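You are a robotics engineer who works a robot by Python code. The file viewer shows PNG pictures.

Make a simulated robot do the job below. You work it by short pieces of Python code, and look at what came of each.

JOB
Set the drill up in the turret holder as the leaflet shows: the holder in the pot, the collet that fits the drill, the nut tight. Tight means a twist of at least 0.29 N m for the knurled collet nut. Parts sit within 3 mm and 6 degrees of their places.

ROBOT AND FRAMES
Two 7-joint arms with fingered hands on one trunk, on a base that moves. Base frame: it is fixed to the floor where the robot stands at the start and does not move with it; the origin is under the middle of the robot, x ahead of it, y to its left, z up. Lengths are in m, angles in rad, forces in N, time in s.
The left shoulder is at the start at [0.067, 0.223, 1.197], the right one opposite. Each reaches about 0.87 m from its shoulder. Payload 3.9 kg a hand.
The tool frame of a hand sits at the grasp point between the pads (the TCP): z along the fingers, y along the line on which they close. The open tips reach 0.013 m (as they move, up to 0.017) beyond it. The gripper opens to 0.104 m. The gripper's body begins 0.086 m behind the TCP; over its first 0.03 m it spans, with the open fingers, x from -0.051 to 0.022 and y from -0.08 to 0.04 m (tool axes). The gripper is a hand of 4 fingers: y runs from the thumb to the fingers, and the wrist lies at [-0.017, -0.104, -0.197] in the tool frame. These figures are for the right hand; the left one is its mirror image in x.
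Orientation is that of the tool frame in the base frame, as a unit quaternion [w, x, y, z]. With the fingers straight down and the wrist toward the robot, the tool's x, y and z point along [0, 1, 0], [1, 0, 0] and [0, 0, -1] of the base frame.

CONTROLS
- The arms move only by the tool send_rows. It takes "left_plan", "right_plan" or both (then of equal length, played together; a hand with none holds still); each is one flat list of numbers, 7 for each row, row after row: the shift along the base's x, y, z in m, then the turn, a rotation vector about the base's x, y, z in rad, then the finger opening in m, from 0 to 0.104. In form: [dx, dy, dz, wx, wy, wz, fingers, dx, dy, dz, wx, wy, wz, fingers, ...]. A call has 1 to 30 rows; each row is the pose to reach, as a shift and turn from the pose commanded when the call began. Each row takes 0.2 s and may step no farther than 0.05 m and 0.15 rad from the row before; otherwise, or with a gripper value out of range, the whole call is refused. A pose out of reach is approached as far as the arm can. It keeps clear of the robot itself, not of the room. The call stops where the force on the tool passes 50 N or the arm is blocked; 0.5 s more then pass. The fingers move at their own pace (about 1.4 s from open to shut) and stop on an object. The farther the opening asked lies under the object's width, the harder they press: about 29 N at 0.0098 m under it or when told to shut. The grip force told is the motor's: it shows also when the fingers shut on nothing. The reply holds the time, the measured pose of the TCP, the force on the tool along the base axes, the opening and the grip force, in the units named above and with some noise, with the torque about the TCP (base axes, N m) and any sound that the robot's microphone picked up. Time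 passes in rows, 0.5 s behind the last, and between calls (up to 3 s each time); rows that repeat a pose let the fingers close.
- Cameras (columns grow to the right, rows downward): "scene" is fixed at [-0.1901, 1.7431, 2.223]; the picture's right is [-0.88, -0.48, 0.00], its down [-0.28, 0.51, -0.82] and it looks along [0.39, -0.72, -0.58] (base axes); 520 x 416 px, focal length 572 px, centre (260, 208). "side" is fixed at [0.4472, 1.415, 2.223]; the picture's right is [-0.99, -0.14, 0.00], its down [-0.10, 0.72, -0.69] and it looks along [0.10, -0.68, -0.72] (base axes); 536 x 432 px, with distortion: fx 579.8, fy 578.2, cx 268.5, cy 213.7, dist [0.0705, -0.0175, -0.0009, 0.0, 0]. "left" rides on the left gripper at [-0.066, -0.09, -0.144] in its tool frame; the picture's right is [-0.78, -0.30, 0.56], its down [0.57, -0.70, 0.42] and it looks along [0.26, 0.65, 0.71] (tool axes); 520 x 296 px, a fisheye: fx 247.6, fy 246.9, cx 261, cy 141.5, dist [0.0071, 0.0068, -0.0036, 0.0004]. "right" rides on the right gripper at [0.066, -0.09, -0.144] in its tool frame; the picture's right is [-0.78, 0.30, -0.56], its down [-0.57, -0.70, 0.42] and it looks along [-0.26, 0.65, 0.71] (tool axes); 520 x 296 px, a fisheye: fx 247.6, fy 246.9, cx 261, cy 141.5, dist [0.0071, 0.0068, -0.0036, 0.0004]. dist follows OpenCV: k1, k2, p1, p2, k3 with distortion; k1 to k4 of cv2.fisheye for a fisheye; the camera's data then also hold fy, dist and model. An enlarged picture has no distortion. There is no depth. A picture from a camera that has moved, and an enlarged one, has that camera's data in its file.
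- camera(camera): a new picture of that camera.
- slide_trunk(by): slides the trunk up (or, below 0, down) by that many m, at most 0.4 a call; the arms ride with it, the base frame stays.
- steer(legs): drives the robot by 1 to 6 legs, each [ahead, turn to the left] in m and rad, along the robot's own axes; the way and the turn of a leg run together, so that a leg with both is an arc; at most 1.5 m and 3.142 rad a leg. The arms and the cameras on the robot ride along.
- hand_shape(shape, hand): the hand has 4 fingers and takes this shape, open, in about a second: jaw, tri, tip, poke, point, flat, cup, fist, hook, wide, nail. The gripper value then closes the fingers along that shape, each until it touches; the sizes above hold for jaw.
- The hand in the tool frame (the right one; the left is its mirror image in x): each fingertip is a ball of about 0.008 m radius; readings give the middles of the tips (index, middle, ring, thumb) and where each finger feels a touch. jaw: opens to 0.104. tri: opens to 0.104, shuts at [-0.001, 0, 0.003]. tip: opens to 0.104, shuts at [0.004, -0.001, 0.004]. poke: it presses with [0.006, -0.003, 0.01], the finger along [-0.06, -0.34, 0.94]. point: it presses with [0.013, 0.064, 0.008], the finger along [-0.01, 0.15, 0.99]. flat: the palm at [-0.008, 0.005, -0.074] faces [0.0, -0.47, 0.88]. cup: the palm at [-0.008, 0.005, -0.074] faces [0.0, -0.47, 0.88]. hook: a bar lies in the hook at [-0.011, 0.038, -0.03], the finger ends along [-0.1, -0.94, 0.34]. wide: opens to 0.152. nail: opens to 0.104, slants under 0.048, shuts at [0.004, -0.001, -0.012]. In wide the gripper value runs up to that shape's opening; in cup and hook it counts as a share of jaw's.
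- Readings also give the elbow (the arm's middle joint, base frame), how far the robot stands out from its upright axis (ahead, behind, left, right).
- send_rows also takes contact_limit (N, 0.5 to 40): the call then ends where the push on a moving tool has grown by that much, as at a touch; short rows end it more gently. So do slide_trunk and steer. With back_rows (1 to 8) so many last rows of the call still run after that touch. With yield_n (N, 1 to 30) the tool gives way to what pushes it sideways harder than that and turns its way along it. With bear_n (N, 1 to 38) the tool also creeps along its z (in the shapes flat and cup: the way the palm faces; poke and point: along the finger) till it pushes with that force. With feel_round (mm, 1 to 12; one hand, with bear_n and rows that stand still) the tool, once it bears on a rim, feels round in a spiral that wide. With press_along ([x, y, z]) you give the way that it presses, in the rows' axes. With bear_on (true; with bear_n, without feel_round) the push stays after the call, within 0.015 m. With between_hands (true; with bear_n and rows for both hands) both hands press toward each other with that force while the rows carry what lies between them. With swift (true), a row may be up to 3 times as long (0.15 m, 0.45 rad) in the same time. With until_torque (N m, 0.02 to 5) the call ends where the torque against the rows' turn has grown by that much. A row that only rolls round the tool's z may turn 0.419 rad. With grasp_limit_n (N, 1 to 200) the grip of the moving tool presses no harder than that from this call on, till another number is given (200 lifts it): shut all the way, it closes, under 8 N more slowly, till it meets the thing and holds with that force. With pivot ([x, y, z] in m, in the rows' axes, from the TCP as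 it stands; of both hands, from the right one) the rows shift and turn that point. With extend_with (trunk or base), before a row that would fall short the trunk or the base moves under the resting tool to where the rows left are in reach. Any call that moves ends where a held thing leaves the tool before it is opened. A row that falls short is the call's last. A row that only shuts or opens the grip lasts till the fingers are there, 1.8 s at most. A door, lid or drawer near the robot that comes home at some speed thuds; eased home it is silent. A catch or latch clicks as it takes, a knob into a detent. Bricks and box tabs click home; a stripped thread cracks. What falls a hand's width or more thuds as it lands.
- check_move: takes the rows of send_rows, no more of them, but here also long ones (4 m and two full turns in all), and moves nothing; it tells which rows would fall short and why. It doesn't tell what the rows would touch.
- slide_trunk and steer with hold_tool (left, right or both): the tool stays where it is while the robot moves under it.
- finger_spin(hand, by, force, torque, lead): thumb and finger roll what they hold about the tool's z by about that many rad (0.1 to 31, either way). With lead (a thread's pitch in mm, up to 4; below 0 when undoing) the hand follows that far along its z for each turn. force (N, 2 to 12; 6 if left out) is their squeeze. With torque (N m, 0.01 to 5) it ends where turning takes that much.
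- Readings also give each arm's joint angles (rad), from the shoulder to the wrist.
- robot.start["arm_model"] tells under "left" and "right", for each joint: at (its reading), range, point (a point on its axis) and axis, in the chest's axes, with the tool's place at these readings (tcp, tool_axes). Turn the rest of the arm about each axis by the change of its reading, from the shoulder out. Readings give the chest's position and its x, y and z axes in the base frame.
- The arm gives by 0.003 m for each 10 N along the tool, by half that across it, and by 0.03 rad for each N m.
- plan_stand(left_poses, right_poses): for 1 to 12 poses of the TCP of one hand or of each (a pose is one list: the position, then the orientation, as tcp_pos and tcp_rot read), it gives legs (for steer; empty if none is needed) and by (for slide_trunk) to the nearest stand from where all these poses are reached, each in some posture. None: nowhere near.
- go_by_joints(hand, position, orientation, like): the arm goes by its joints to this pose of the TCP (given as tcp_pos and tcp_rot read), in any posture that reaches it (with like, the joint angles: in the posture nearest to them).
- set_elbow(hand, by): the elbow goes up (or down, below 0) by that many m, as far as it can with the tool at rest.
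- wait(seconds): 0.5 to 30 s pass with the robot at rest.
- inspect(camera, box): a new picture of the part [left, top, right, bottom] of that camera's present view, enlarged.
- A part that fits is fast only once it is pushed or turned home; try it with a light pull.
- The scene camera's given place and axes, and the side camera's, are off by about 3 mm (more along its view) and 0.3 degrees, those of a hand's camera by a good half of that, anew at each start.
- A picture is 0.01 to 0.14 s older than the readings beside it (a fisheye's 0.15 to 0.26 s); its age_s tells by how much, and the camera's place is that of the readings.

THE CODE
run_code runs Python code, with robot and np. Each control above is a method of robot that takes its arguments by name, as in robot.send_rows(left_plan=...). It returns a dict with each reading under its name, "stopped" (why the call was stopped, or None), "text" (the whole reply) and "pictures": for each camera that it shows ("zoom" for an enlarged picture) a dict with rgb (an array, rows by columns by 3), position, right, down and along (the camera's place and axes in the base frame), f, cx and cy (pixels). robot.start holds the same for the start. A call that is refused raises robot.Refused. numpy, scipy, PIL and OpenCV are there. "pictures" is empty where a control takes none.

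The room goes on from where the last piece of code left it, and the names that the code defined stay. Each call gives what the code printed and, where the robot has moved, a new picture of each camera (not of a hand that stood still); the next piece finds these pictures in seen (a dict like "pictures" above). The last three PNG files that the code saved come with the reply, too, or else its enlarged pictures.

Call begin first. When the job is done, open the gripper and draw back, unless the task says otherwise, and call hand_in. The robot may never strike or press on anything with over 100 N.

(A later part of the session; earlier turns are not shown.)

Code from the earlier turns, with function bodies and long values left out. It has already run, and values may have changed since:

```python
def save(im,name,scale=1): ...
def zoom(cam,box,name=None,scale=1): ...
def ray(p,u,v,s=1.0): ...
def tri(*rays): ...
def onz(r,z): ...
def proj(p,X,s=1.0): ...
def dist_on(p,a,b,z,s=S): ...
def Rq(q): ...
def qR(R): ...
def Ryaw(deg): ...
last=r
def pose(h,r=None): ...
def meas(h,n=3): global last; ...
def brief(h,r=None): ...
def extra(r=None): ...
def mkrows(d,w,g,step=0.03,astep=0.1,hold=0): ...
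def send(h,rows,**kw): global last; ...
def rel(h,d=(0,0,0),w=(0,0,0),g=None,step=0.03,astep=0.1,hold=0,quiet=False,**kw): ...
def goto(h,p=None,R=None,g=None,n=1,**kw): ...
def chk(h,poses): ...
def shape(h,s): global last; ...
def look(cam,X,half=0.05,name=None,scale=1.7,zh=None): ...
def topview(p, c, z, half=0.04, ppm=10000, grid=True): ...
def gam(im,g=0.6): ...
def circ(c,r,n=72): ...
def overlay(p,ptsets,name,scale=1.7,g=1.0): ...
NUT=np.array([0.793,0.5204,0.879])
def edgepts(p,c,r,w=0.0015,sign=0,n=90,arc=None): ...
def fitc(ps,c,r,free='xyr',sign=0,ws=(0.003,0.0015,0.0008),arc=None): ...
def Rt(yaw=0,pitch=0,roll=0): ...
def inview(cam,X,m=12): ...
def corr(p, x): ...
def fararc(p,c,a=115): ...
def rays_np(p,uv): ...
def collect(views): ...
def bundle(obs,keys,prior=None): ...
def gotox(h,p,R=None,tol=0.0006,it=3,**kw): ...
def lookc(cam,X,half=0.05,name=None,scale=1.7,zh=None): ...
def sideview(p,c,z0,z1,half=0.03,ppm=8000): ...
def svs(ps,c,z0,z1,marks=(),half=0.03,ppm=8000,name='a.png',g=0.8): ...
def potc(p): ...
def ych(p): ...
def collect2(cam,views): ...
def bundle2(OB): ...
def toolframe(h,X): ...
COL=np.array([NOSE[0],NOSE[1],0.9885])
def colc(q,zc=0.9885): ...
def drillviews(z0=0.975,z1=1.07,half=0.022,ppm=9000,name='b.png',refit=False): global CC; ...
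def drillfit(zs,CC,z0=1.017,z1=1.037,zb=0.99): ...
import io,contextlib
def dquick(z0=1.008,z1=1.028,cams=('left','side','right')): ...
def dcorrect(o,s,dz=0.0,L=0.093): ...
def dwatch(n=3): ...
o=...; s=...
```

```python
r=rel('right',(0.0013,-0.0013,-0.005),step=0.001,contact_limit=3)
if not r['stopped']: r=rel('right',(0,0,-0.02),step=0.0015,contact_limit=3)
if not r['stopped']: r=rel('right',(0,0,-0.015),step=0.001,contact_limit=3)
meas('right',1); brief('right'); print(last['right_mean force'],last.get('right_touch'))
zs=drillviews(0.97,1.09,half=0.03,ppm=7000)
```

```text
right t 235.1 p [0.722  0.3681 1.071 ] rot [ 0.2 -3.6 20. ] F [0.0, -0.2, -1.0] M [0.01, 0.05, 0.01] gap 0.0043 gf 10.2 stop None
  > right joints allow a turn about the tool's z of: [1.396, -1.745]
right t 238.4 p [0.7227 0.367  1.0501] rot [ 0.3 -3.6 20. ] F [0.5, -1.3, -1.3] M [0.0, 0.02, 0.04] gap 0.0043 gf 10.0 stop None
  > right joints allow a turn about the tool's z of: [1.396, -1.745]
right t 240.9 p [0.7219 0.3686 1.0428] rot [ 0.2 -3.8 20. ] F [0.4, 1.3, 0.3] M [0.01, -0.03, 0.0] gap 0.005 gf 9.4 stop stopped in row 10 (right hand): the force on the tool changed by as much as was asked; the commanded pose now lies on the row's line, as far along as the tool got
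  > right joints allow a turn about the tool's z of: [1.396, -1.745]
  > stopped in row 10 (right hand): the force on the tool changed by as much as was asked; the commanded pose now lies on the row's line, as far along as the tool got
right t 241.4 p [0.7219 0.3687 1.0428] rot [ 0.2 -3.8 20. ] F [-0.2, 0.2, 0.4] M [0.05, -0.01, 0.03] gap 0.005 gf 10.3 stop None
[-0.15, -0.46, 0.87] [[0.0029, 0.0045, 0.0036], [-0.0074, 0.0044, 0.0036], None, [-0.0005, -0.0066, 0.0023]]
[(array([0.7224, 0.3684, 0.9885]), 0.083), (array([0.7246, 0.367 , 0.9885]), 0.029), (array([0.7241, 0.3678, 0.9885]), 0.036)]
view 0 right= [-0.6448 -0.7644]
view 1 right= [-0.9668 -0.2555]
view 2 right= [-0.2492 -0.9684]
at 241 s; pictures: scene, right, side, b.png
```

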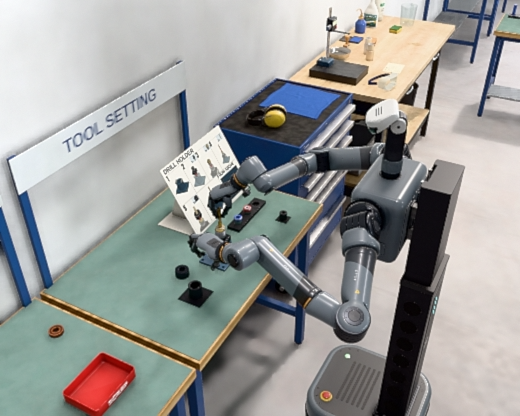

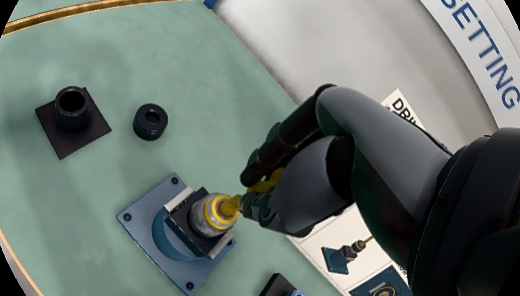

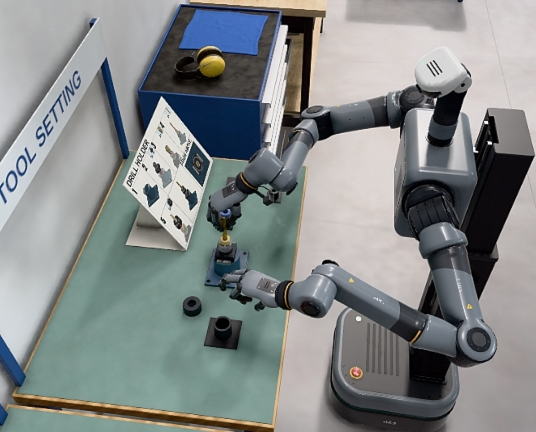

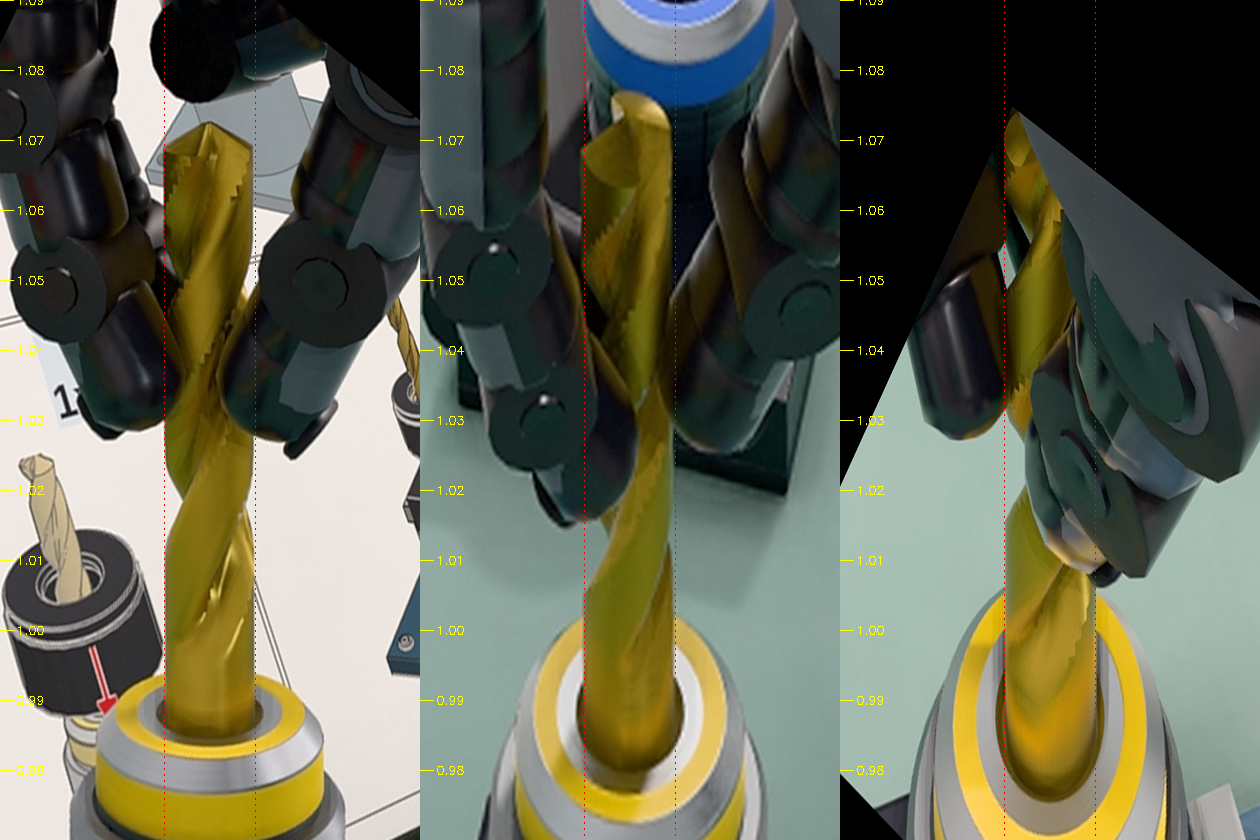

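```python
rel('right',g=0.045,hold=3)
r=rel('right',(0,0,0.07),step=0.006,contact_limit=3)
zs=drillviews(0.96,1.09,half=0.03,ppm=6000)
zn=lookc('left',NUT-[0,0,0.01],0.04,'a.png'); zns=lookc('side',NUT-[0,0,0.01],0.045); znr=lookc('right',NUT-[0,0,0.01],0.04)
if not r['stopped']:
    goto('right',(0.66,0.2,1.11),Rt(15,-15),step=0.025)
    goto('right',(0.63,0.12,1.07),Rt(15,-30),hold=1)
svs([zn,zns,znr],NUT,0.825,0.905,marks=(0.025,),half=0.032,ppm=8000,name='c.png',g=0.55)
```

```text
right t 243.5 p [0.7221 0.3687 1.0424] rot [ 0.2 -3.8 20. ] F [0.9, 0.6, -0.4] M [0.02, -0.02, 0.01] gap 0.0443 gf 0.1 stop None
  > right joints allow a turn about the tool's z of: [1.396, -1.745]
right t 246.8 p [0.7223 0.3677 1.1131] rot [ 0.2 -3.8 20. ] F [-0.4, -0.4, 0.1] M [-0.01, 0.02, 0.01] gap 0.0443 gf 0.0 stop None
  > right joints allow a turn about the tool's z of: [1.222, -1.745]
[(array([0.7224, 0.3682, 0.9885]), 0.092), (array([0.7246, 0.3669, 0.9885]), 0.027), (array([0.725 , 0.367 , 0.9885]), 0.051)]
view 0 right= [-0.6451 -0.7641]
view 1 right= [-0.9668 -0.2555]
view 2 right= [-0.2463 -0.9692]
right t 249.5 p [0.6599 0.1996 1.1117] rot [  1.9 -15.1  15. ] F [-0.1, 0.1, -0.4] M [-0.02, -0.02, 0.0] gap 0.0443 gf 0.1 stop None
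  > right joints allow a turn about the tool's z of: [1.571, -4.189]
right t 251.8 p [0.629  0.1193 1.0696] rot [  4.3 -29.9  14.9] F [-0.7, -0.6, 0.8] M [0.0, -0.04, -0.02] gap 0.0443 gf 0.2 stop None
  > right joints allow a turn about the tool's z of: [0.873, 0.0]
view 0 right= [-0.1919 -0.9814]
view 1 right= [-0.9328 -0.3604]
view 2 right= [ 0.5516 -0.8341]
at 252 s; pictures: scene, right, side, b.png, a.png, c.png
```

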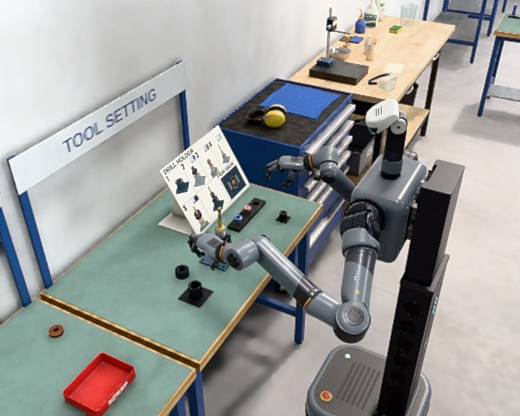

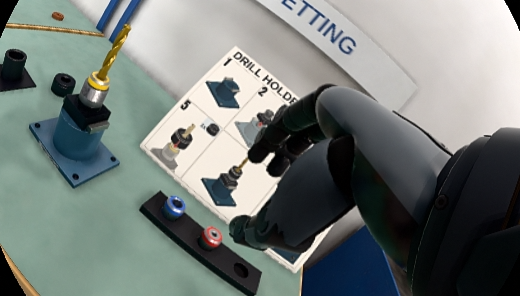

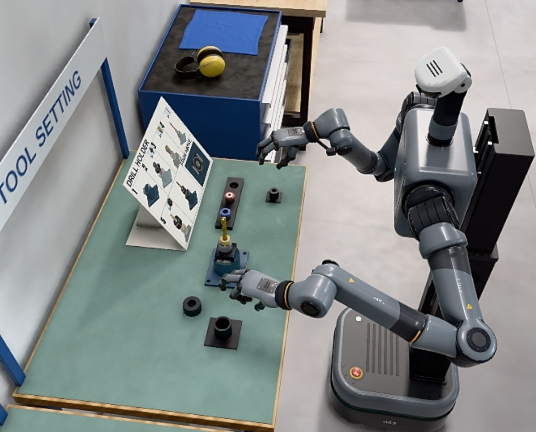

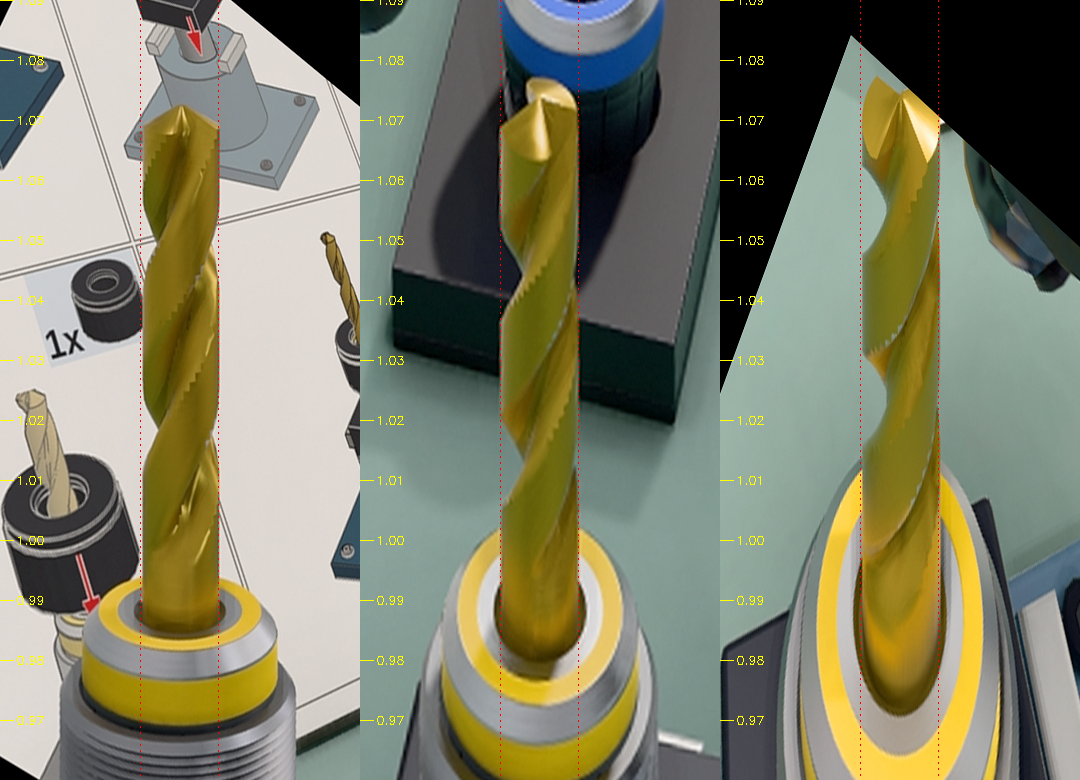

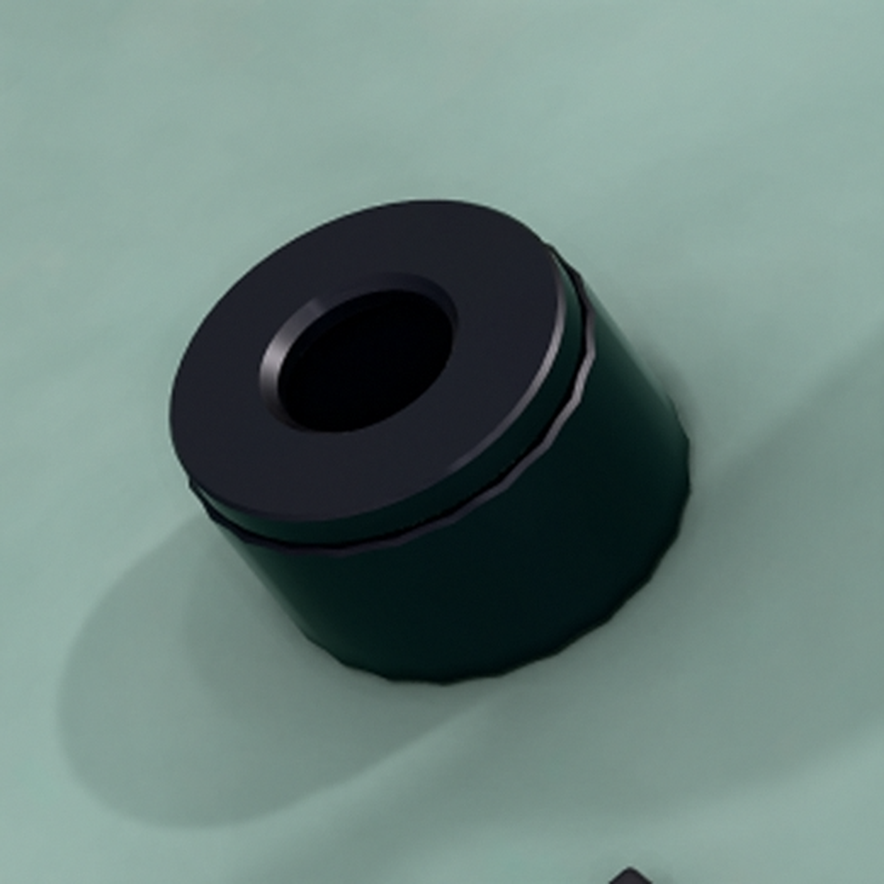

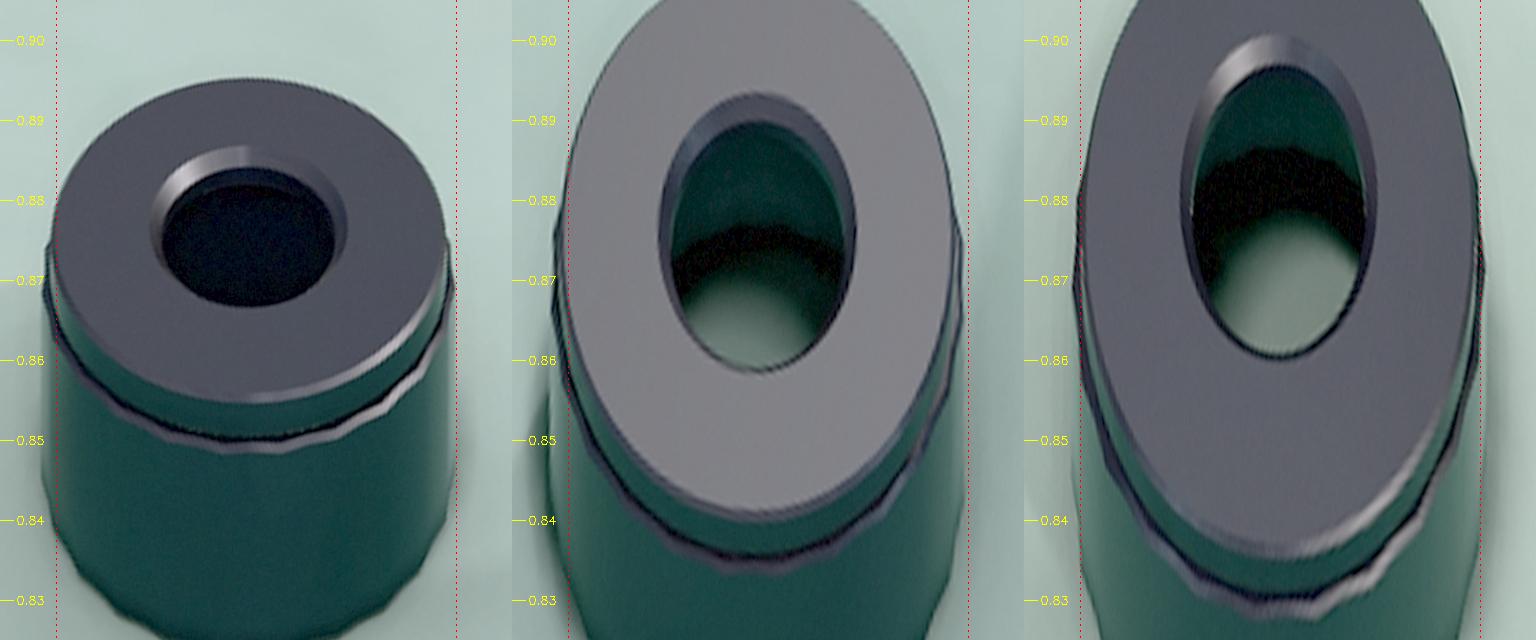

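```python
def dark(p):
    q=dict(p); q['rgb']=p['rgb']; return q
x,m,n=fitc([zn,zns,znr],(0.794,0.5212,0.878),0.0123,free='xyz',sign=0,ws=(0.002,0.001,0.0006)); print(x,m)
for q in (zn,zns,znr): print(fitc(q,x[:3],0.0246,free='xyr',sign=1,arc=fararc(q,x,60),ws=(0.002,0.001)), fitc(q,x[:3],0.0123,free='xy',sign=0,ws=(0.001,0.0006)))
meas('left',1)
AX=np.array([0.7247,0.3675])
TILT=-25
def Rn(yaw): return Rt(yaw,0,TILT)
chk('left',[((0.68,0.55,1.12),Rn(0)),((*AX,1.11),Rn(0))]+[((*AX,0.985),Rn(y)) for y in (0,20,40,60,80)])
chk('left',[((0.68,0.55,1.12),Rn(0)),((*AX,1.11),Rn(0))]+[((*AX,0.985),Rn(y)) for y in (0,-20,-40,-60,-80,-100,-120)])
chk('left',[((0.75,0.55,1.05),Rn(0)),((0.794,0.521,0.95),Rn(0)),((0.794,0.521,0.87),Rn(0))])
```

```text
[0.7942 0.5211 0.8764 0.0123] 0.127
(array([0.7937, 0.5213, 0.8764, 0.0241]), 0.031, 30) (array([0.7941, 0.5212, 0.8764, 0.0123]), 0.134, 87)
(array([0.7939, 0.5216, 0.8764, 0.0248]), 0.026, 30) (array([0.7942, 0.5211, 0.8764, 0.0123]), 0.111, 90)
(array([0.7949, 0.5219, 0.8764, 0.0249]), 0.025, 30) (array([0.7938, 0.5205, 0.8764, 0.0123]), 0.181, 69)
every row is in reach
left fingertips at the last pose, as now bent (base frame): [[0.745, 0.414, 0.986], [0.725, 0.417, 0.977], [0.674, 0.37, 1.021], [0.718, 0.32, 0.982]]
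every row is in reach
left fingertips at the last pose, as now bent (base frame): [[0.691, 0.333, 0.986], [0.708, 0.323, 0.977], [0.772, 0.35, 1.021], [0.748, 0.412, 0.982]]
every row is in reach
left fingertips at the last pose, as now bent (base frame): [[0.842, 0.51, 0.871], [0.842, 0.53, 0.862], [0.787, 0.572, 0.906], [0.745, 0.521, 0.867]]
at 252 s; pictures: scene, side
```

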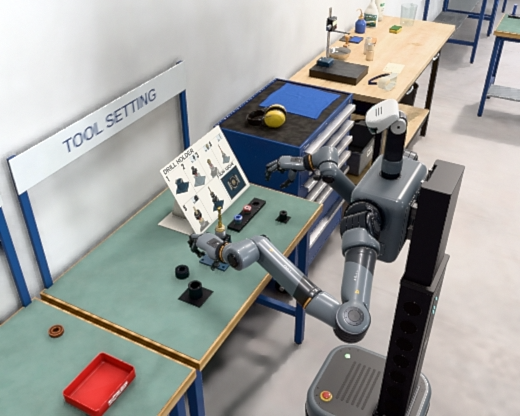

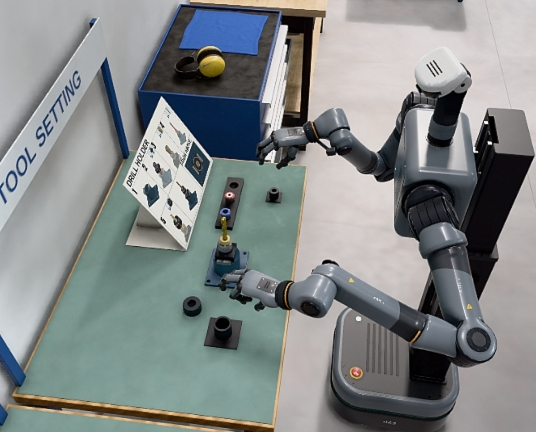

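```python
NUT=np.array([0.7942,0.5212,0.8768])
goto('left',(0.68,0.55,1.12),Rn(0),g=0.075)
goto('left',(*AX,1.115),Rn(0),step=0.02,hold=1)
r=goto('left',(*AX,1.02),Rn(0),step=0.005,contact_limit=2.5,hold=1)
C0=np.array([*AX,1.04])
z=lookc('right',C0,0.07,'a.png',zh=0.09); z2=lookc('left',C0,0.05,'b.png',zh=0.07); z3=lookc('scene',C0,0.08,'c.png',zh=0.1)
```

```text
left t 254.9 p [0.6793 0.5518 1.1202] rot [-24.9  -0.1   0.2] F [-0.2, -1.1, -0.3] M [-0.01, 0.04, 0.02] gap 0.0739 gf 0.0 stop None
  > left joints allow a turn about the tool's z of: [1.92, -2.094]
left t 258.1 p [0.7242 0.3675 1.1155] rot [-24.9  -0.1   0.1] F [-0.4, 0.1, -1.0] M [-0.02, 0.0, -0.01] gap 0.0739 gf 0.1 stop None
  > left joints allow a turn about the tool's z of: [3.491, -2.618]
left t 262.9 p [0.7253 0.3675 1.0187] rot [-24.8   0.    0.1] F [0.2, 0.0, -0.4] M [0.0, 0.02, 0.0] gap 0.0739 gf 0.0 stop None
  > left joints allow a turn about the tool's z of: [3.665, -2.094]
at 263 s; pictures: scene, left, side, a.png, b.png, c.png
```

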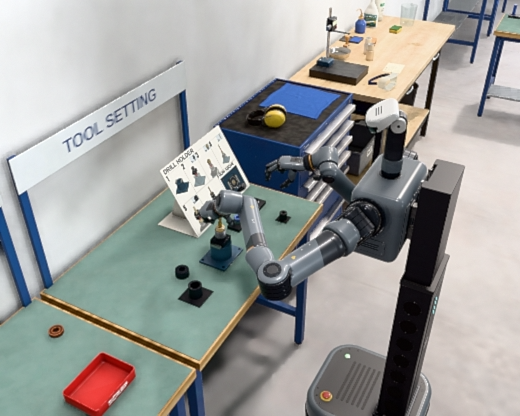

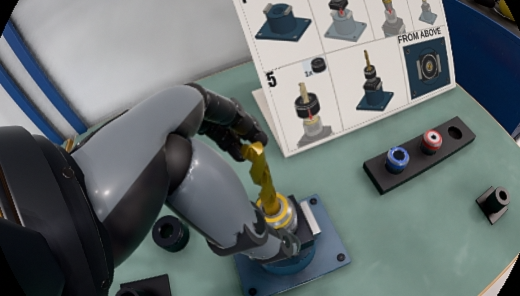

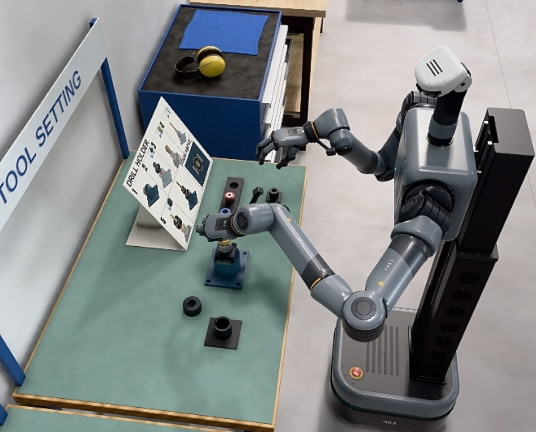

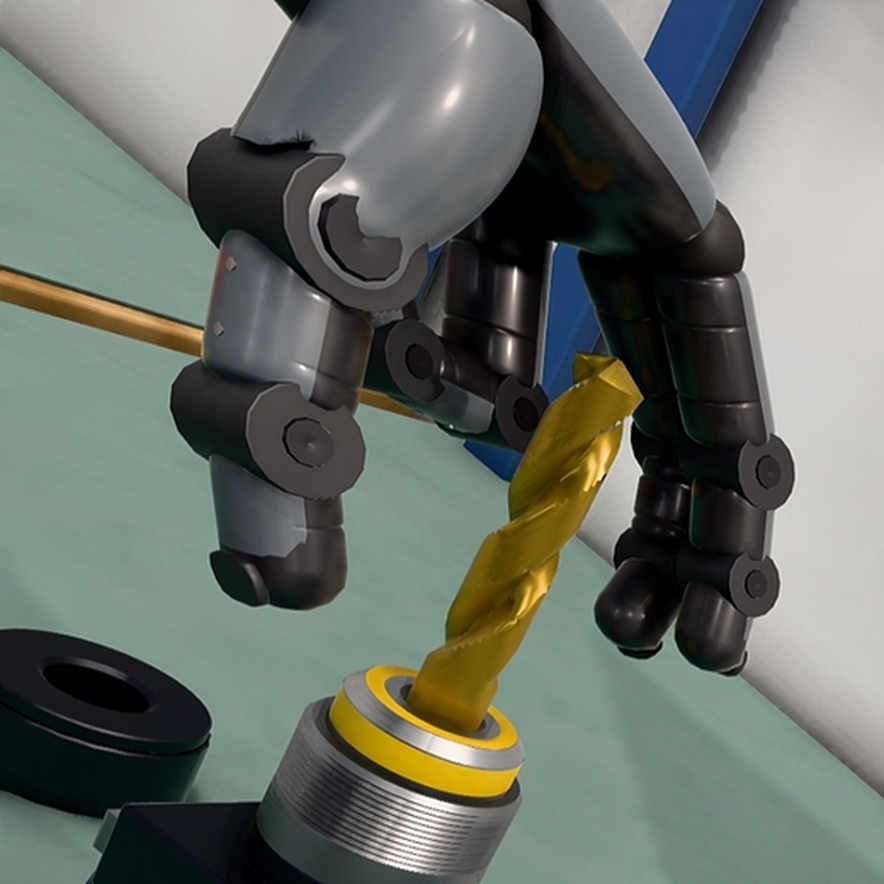

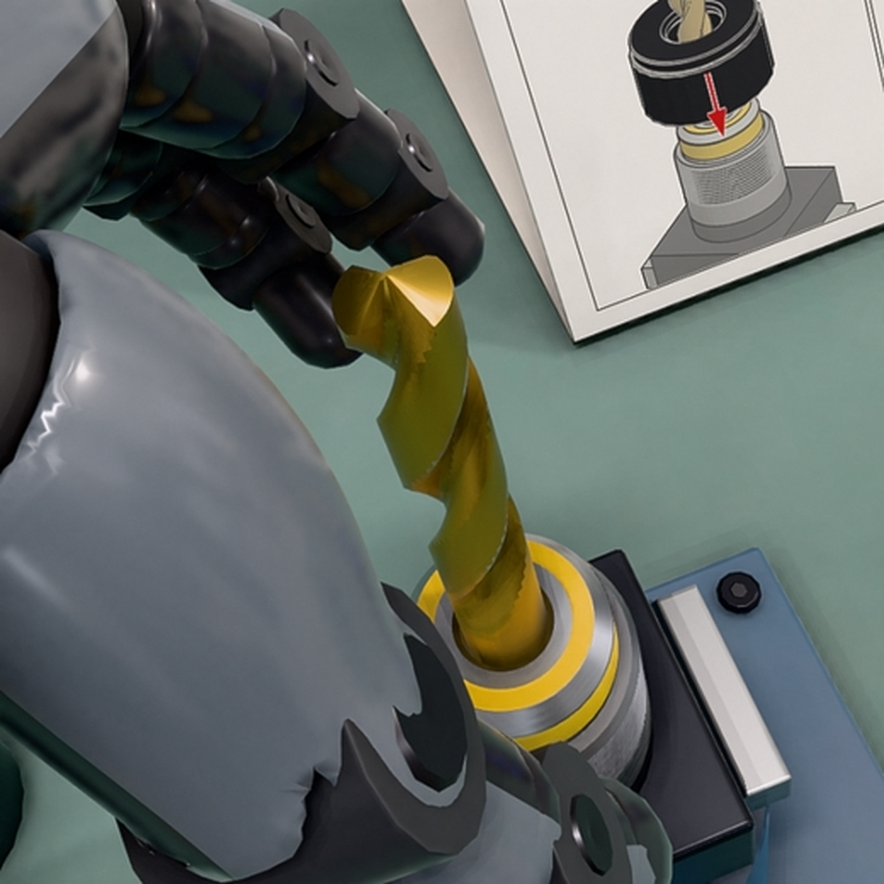

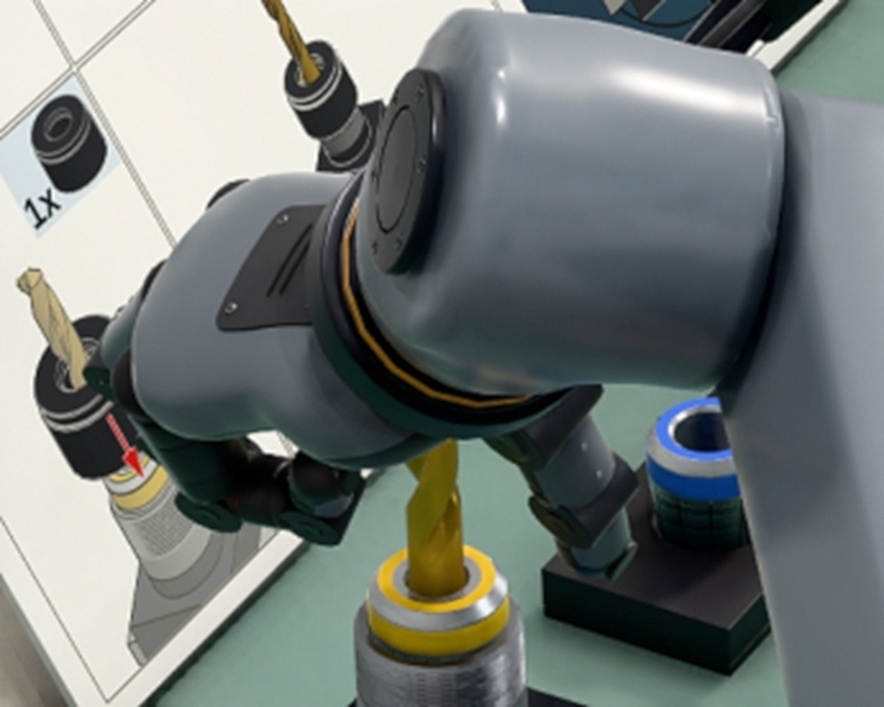

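```python
r=goto('left',(*AX,0.981),Rn(0),step=0.003,contact_limit=2.5,hold=1)
print(last['left_fingertips'],last.get('left_touch'))
C0=np.array([*AX,1.03])
z=lookc('right',C0,0.07,'a.png',zh=0.09); z2=lookc('left',C0,0.05,'b.png',zh=0.07); z3=lookc('side',C0-[0,0,0.03],0.07,'c.png',zh=0.08)
```

```text
left t 266.7 p [0.7262 0.3666 0.9824] rot [-25.4   0.2  -0.3] F [0.5, -1.7, -0.4] M [-0.01, -0.01, 0.01] gap 0.0739 gf 0.1 stop None
  > left joints allow a turn about the tool's z of: [3.665, -2.094]
[[-0.011, 0.0453, 0.0035], [0.0115, 0.0469, 0.0037], [0.0306, -0.0077, -0.0539], [0.0003, -0.0464, 0.0031]] None
at 267 s; pictures: scene, left, side, a.png, b.png, c.png
```

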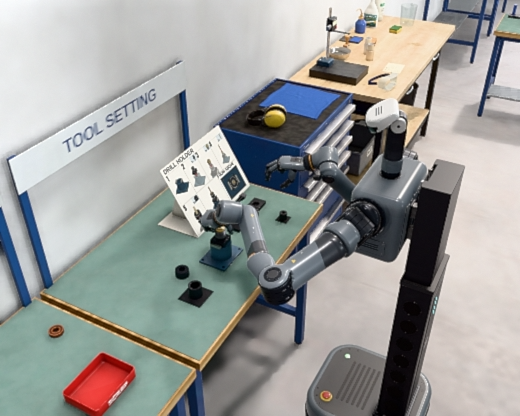

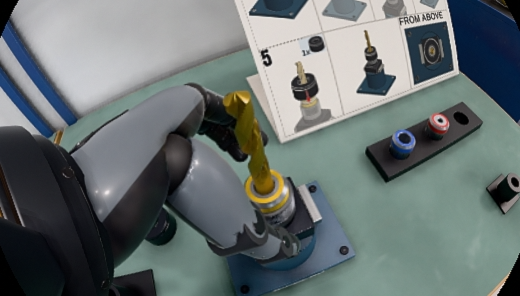

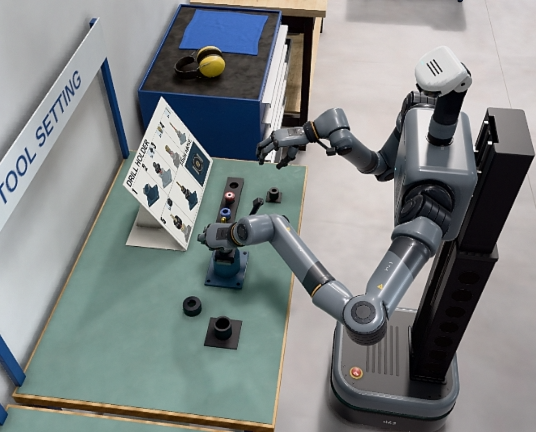

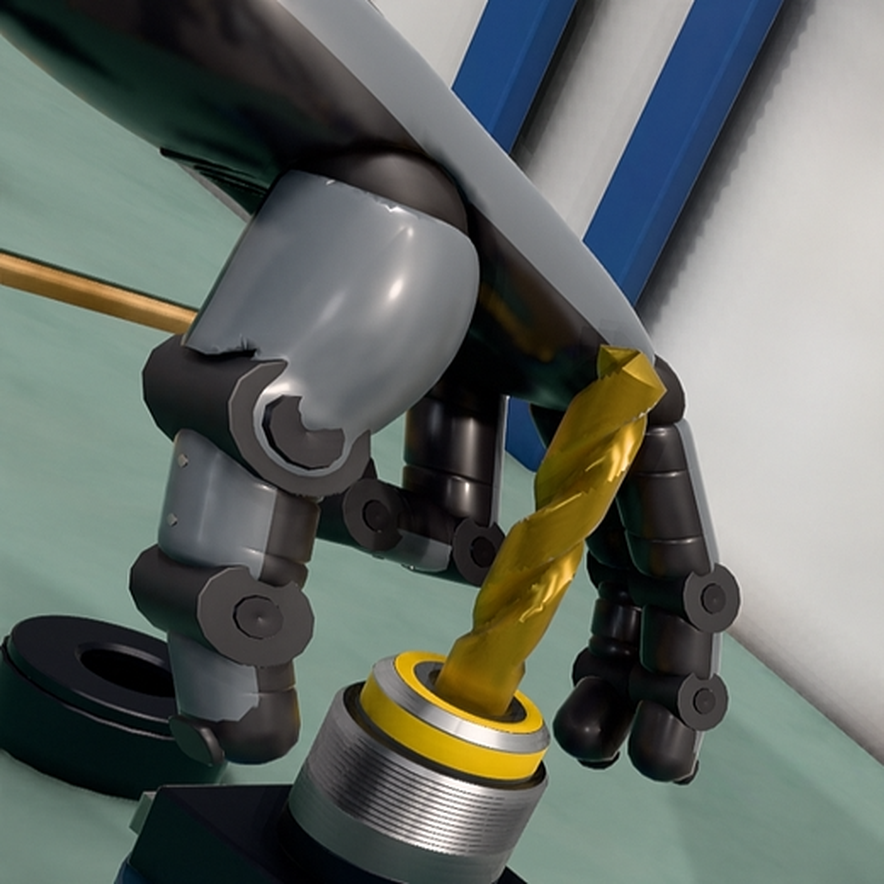

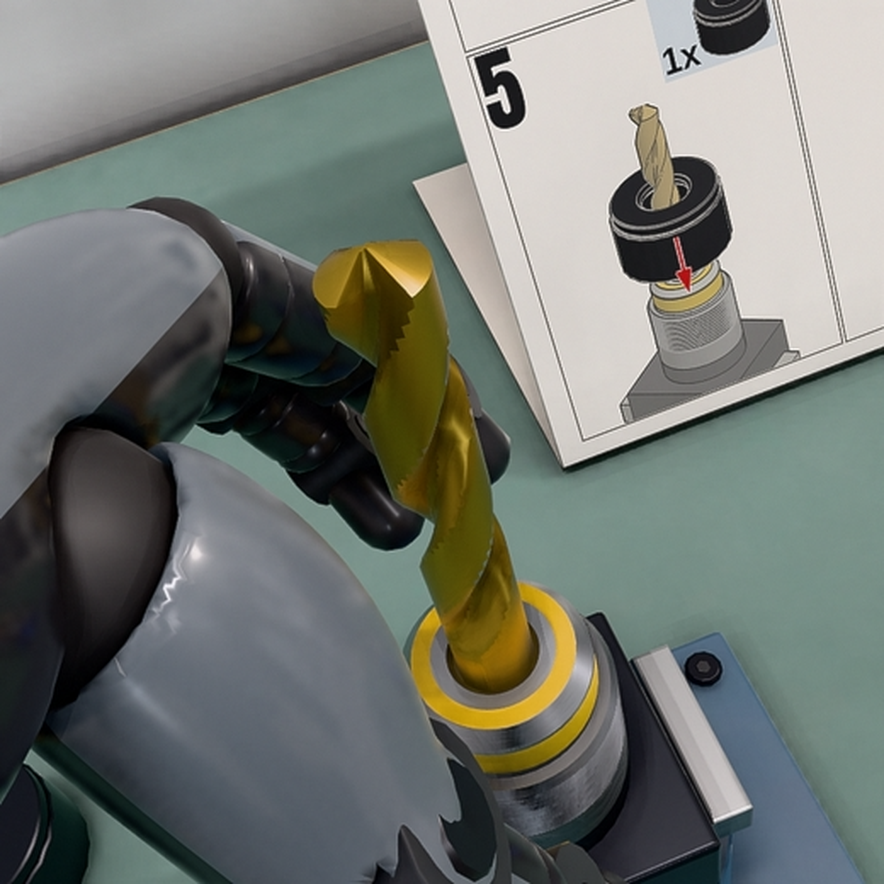

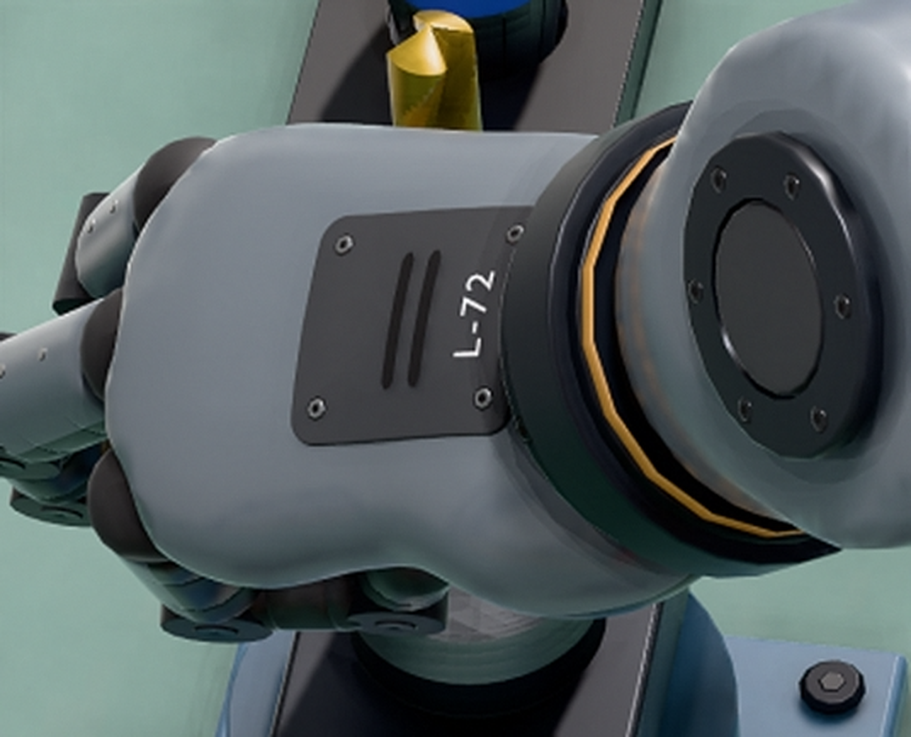

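```python
r=rel('left',(0,0,0.135),step=0.008,contact_limit=3)
assert not r['stopped']
goto('left',(0.79,0.522,1.10),Rn(0),step=0.02)
goto('left',(0.7942,0.5222,0.93),Rn(0),step=0.015,hold=1)
r=goto('left',(0.7942,0.5222,0.90),Rn(0),step=0.005,contact_limit=3,hold=1)
meas('left',1); brief('left')
z=lookc('left',NUT,0.05,'a.png'); z2=lookc('right',NUT,0.06,'b.png')
def nutfit(q,c,free='xy'):
    x,m,n=fitc(q,c,0.0123,free=free,sign=0,ws=(0.002,0.001,0.0006)); return x[:3],m,n
x=nutfit(z,NUT); print(x,x[0]-pose('left')[0]); print(nutfit(z,x[0],'xyz'))
overlay(z,[circ(x[0],0.0123),circ(x[0],0.0246)],'a.png',g=0.6)
```

```text
left t 272.6 p [0.7238 0.368  1.117 ] rot [-25.4   0.2  -0.3] F [-0.4, -0.4, -0.2] M [0.03, -0.03, 0.03] gap 0.0739 gf 0.1 stop None
  > left joints allow a turn about the tool's z of: [3.491, -2.618]
left t 275.4 p [0.793  0.5226 1.1006] rot [-24.8   0.   -0.1] F [-0.3, 0.7, 0.2] M [0.02, 0.0, -0.02] gap 0.0739 gf 0.0 stop None
  > left joints allow a turn about the tool's z of: [1.396, -2.269]
left t 278.7 p [0.7944 0.521  0.9286] rot [-24.7  -0.1  -0.2] F [0.9, 0.6, -0.2] M [0.03, 0.03, -0.03] gap 0.0739 gf 0.2 stop None
  > left joints allow a turn about the tool's z of: [1.222, -2.269]
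left t 280.8 p [0.792  0.5218 0.9005] rot [-25.1   0.4   0. ] F [-0.4, 0.2, -0.1] M [0.01, 0.0, 0.02] gap 0.0739 gf 0.1 stop None
  > left joints allow a turn about the tool's z of: [1.222, -2.269]
left t 281.3 p [0.7921 0.5218 0.9008] rot [-25.1   0.4   0.1] F [0.1, 0.9, -0.5] M [0.01, -0.02, 0.01] gap 0.0739 gf 0.1 stop None
(array([0.7943, 0.5206, 0.8768]), 0.184, 81) [ 0.0022 -0.0012 -0.024 ]
(array([0.7951, 0.5205, 0.8751]), 0.144, 87)
at 281 s; pictures: scene, left, side, b.png, a.png
```

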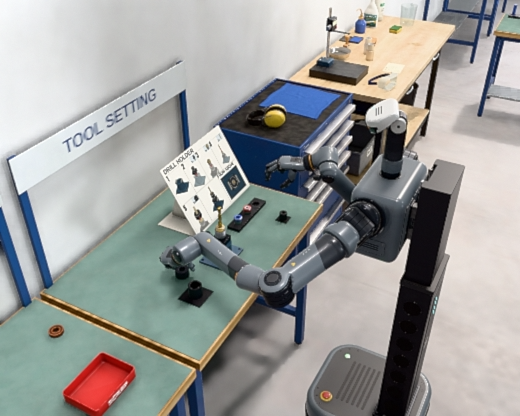

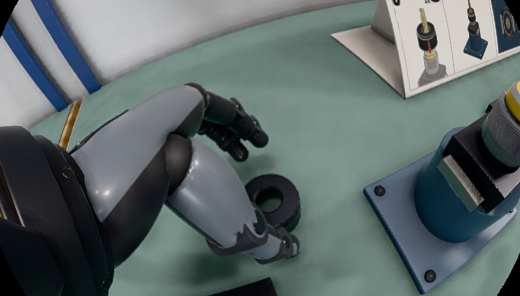

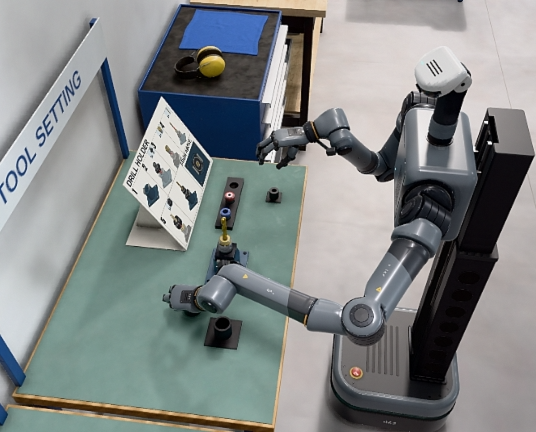

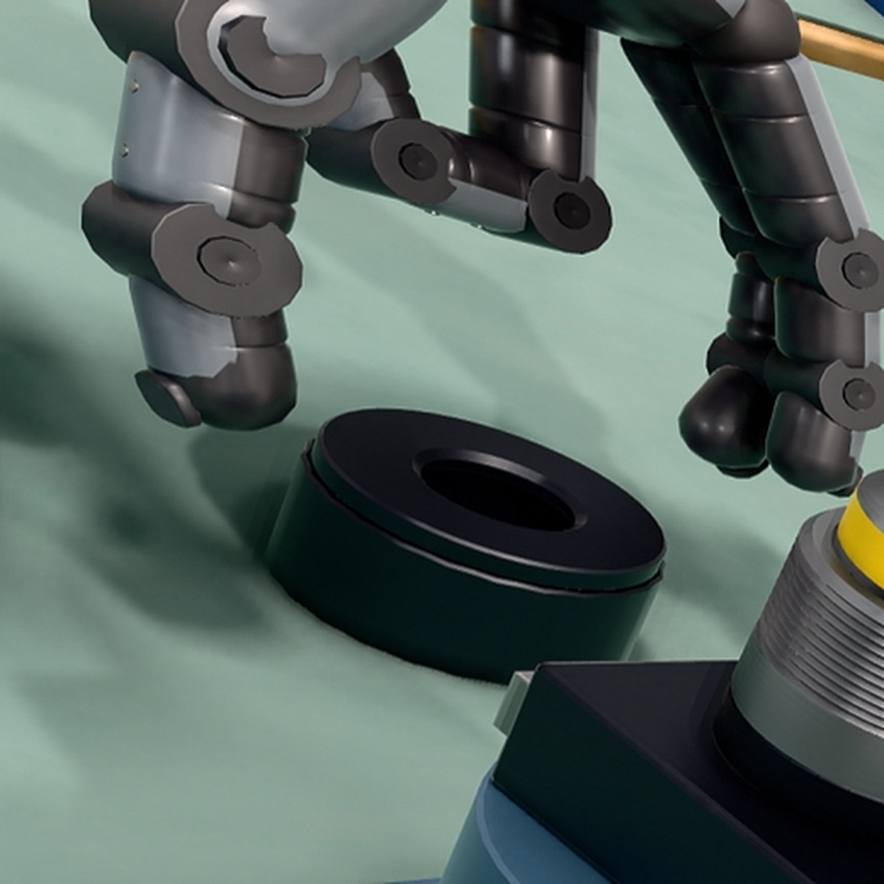

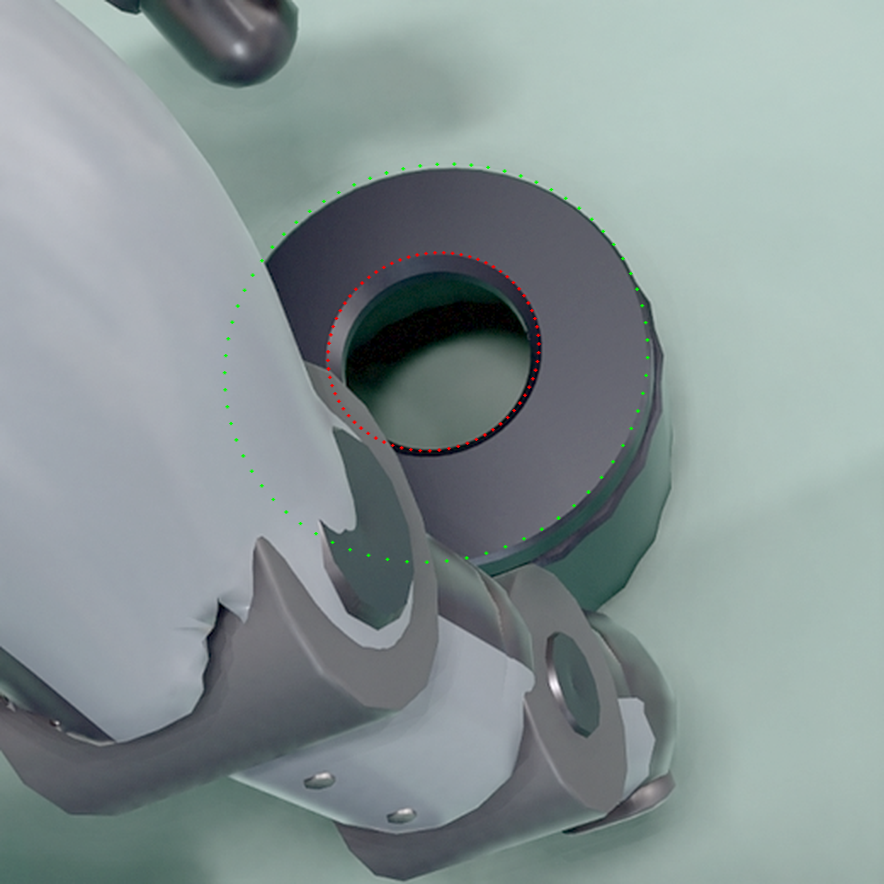

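```python
r=rel('left',(0.0017,-0.0002,-0.018),step=0.004,contact_limit=3)
meas('left',1); p=pose('left')[0]
r=rel('left',(0,0,0.8703-p[2]),step=0.002,contact_limit=3,hold=1)
meas('left',1); brief('left'); print(last.get('left_touch'))
z=lookc('left',NUT,0.05,'a.png'); z2=lookc('right',NUT,0.05); save(gam(z2['rgb'],0.7),'b.png',1.7)
x=nutfit(z,NUT); print(x,x[0]-pose('left')[0])
overlay(z,[circ(x[0],0.0123),circ(x[0],0.0246)],'a.png',g=0.6)
```

```text
left t 282.8 p [0.7933 0.5217 0.8829] rot [-25.1   0.3   0.1] F [0.2, 0.2, -0.4] M [-0.03, -0.01, 0.04] gap 0.0739 gf 0.1 stop None
  > left joints allow a turn about the tool's z of: [1.047, -2.094]
left t 285.1 p [0.7933 0.5225 0.8697] rot [-25.1   0.4   0.1] F [-0.4, 0.3, -0.4] M [0.0, -0.01, -0.03] gap 0.0739 gf 0.1 stop None
  > left joints allow a turn about the tool's z of: [1.047, -2.094]
left t 285.6 p [0.7933 0.5224 0.8698] rot [-25.1   0.4   0.1] F [-0.2, 0.1, -0.4] M [0.0, 0.02, 0.02] gap 0.0739 gf 0.1 stop None
None
(array([0.795 , 0.5206, 0.8768]), 0.138, 87) [ 0.0017 -0.0018  0.007 ]
at 286 s; pictures: scene, left, side, b.png, a.png
```

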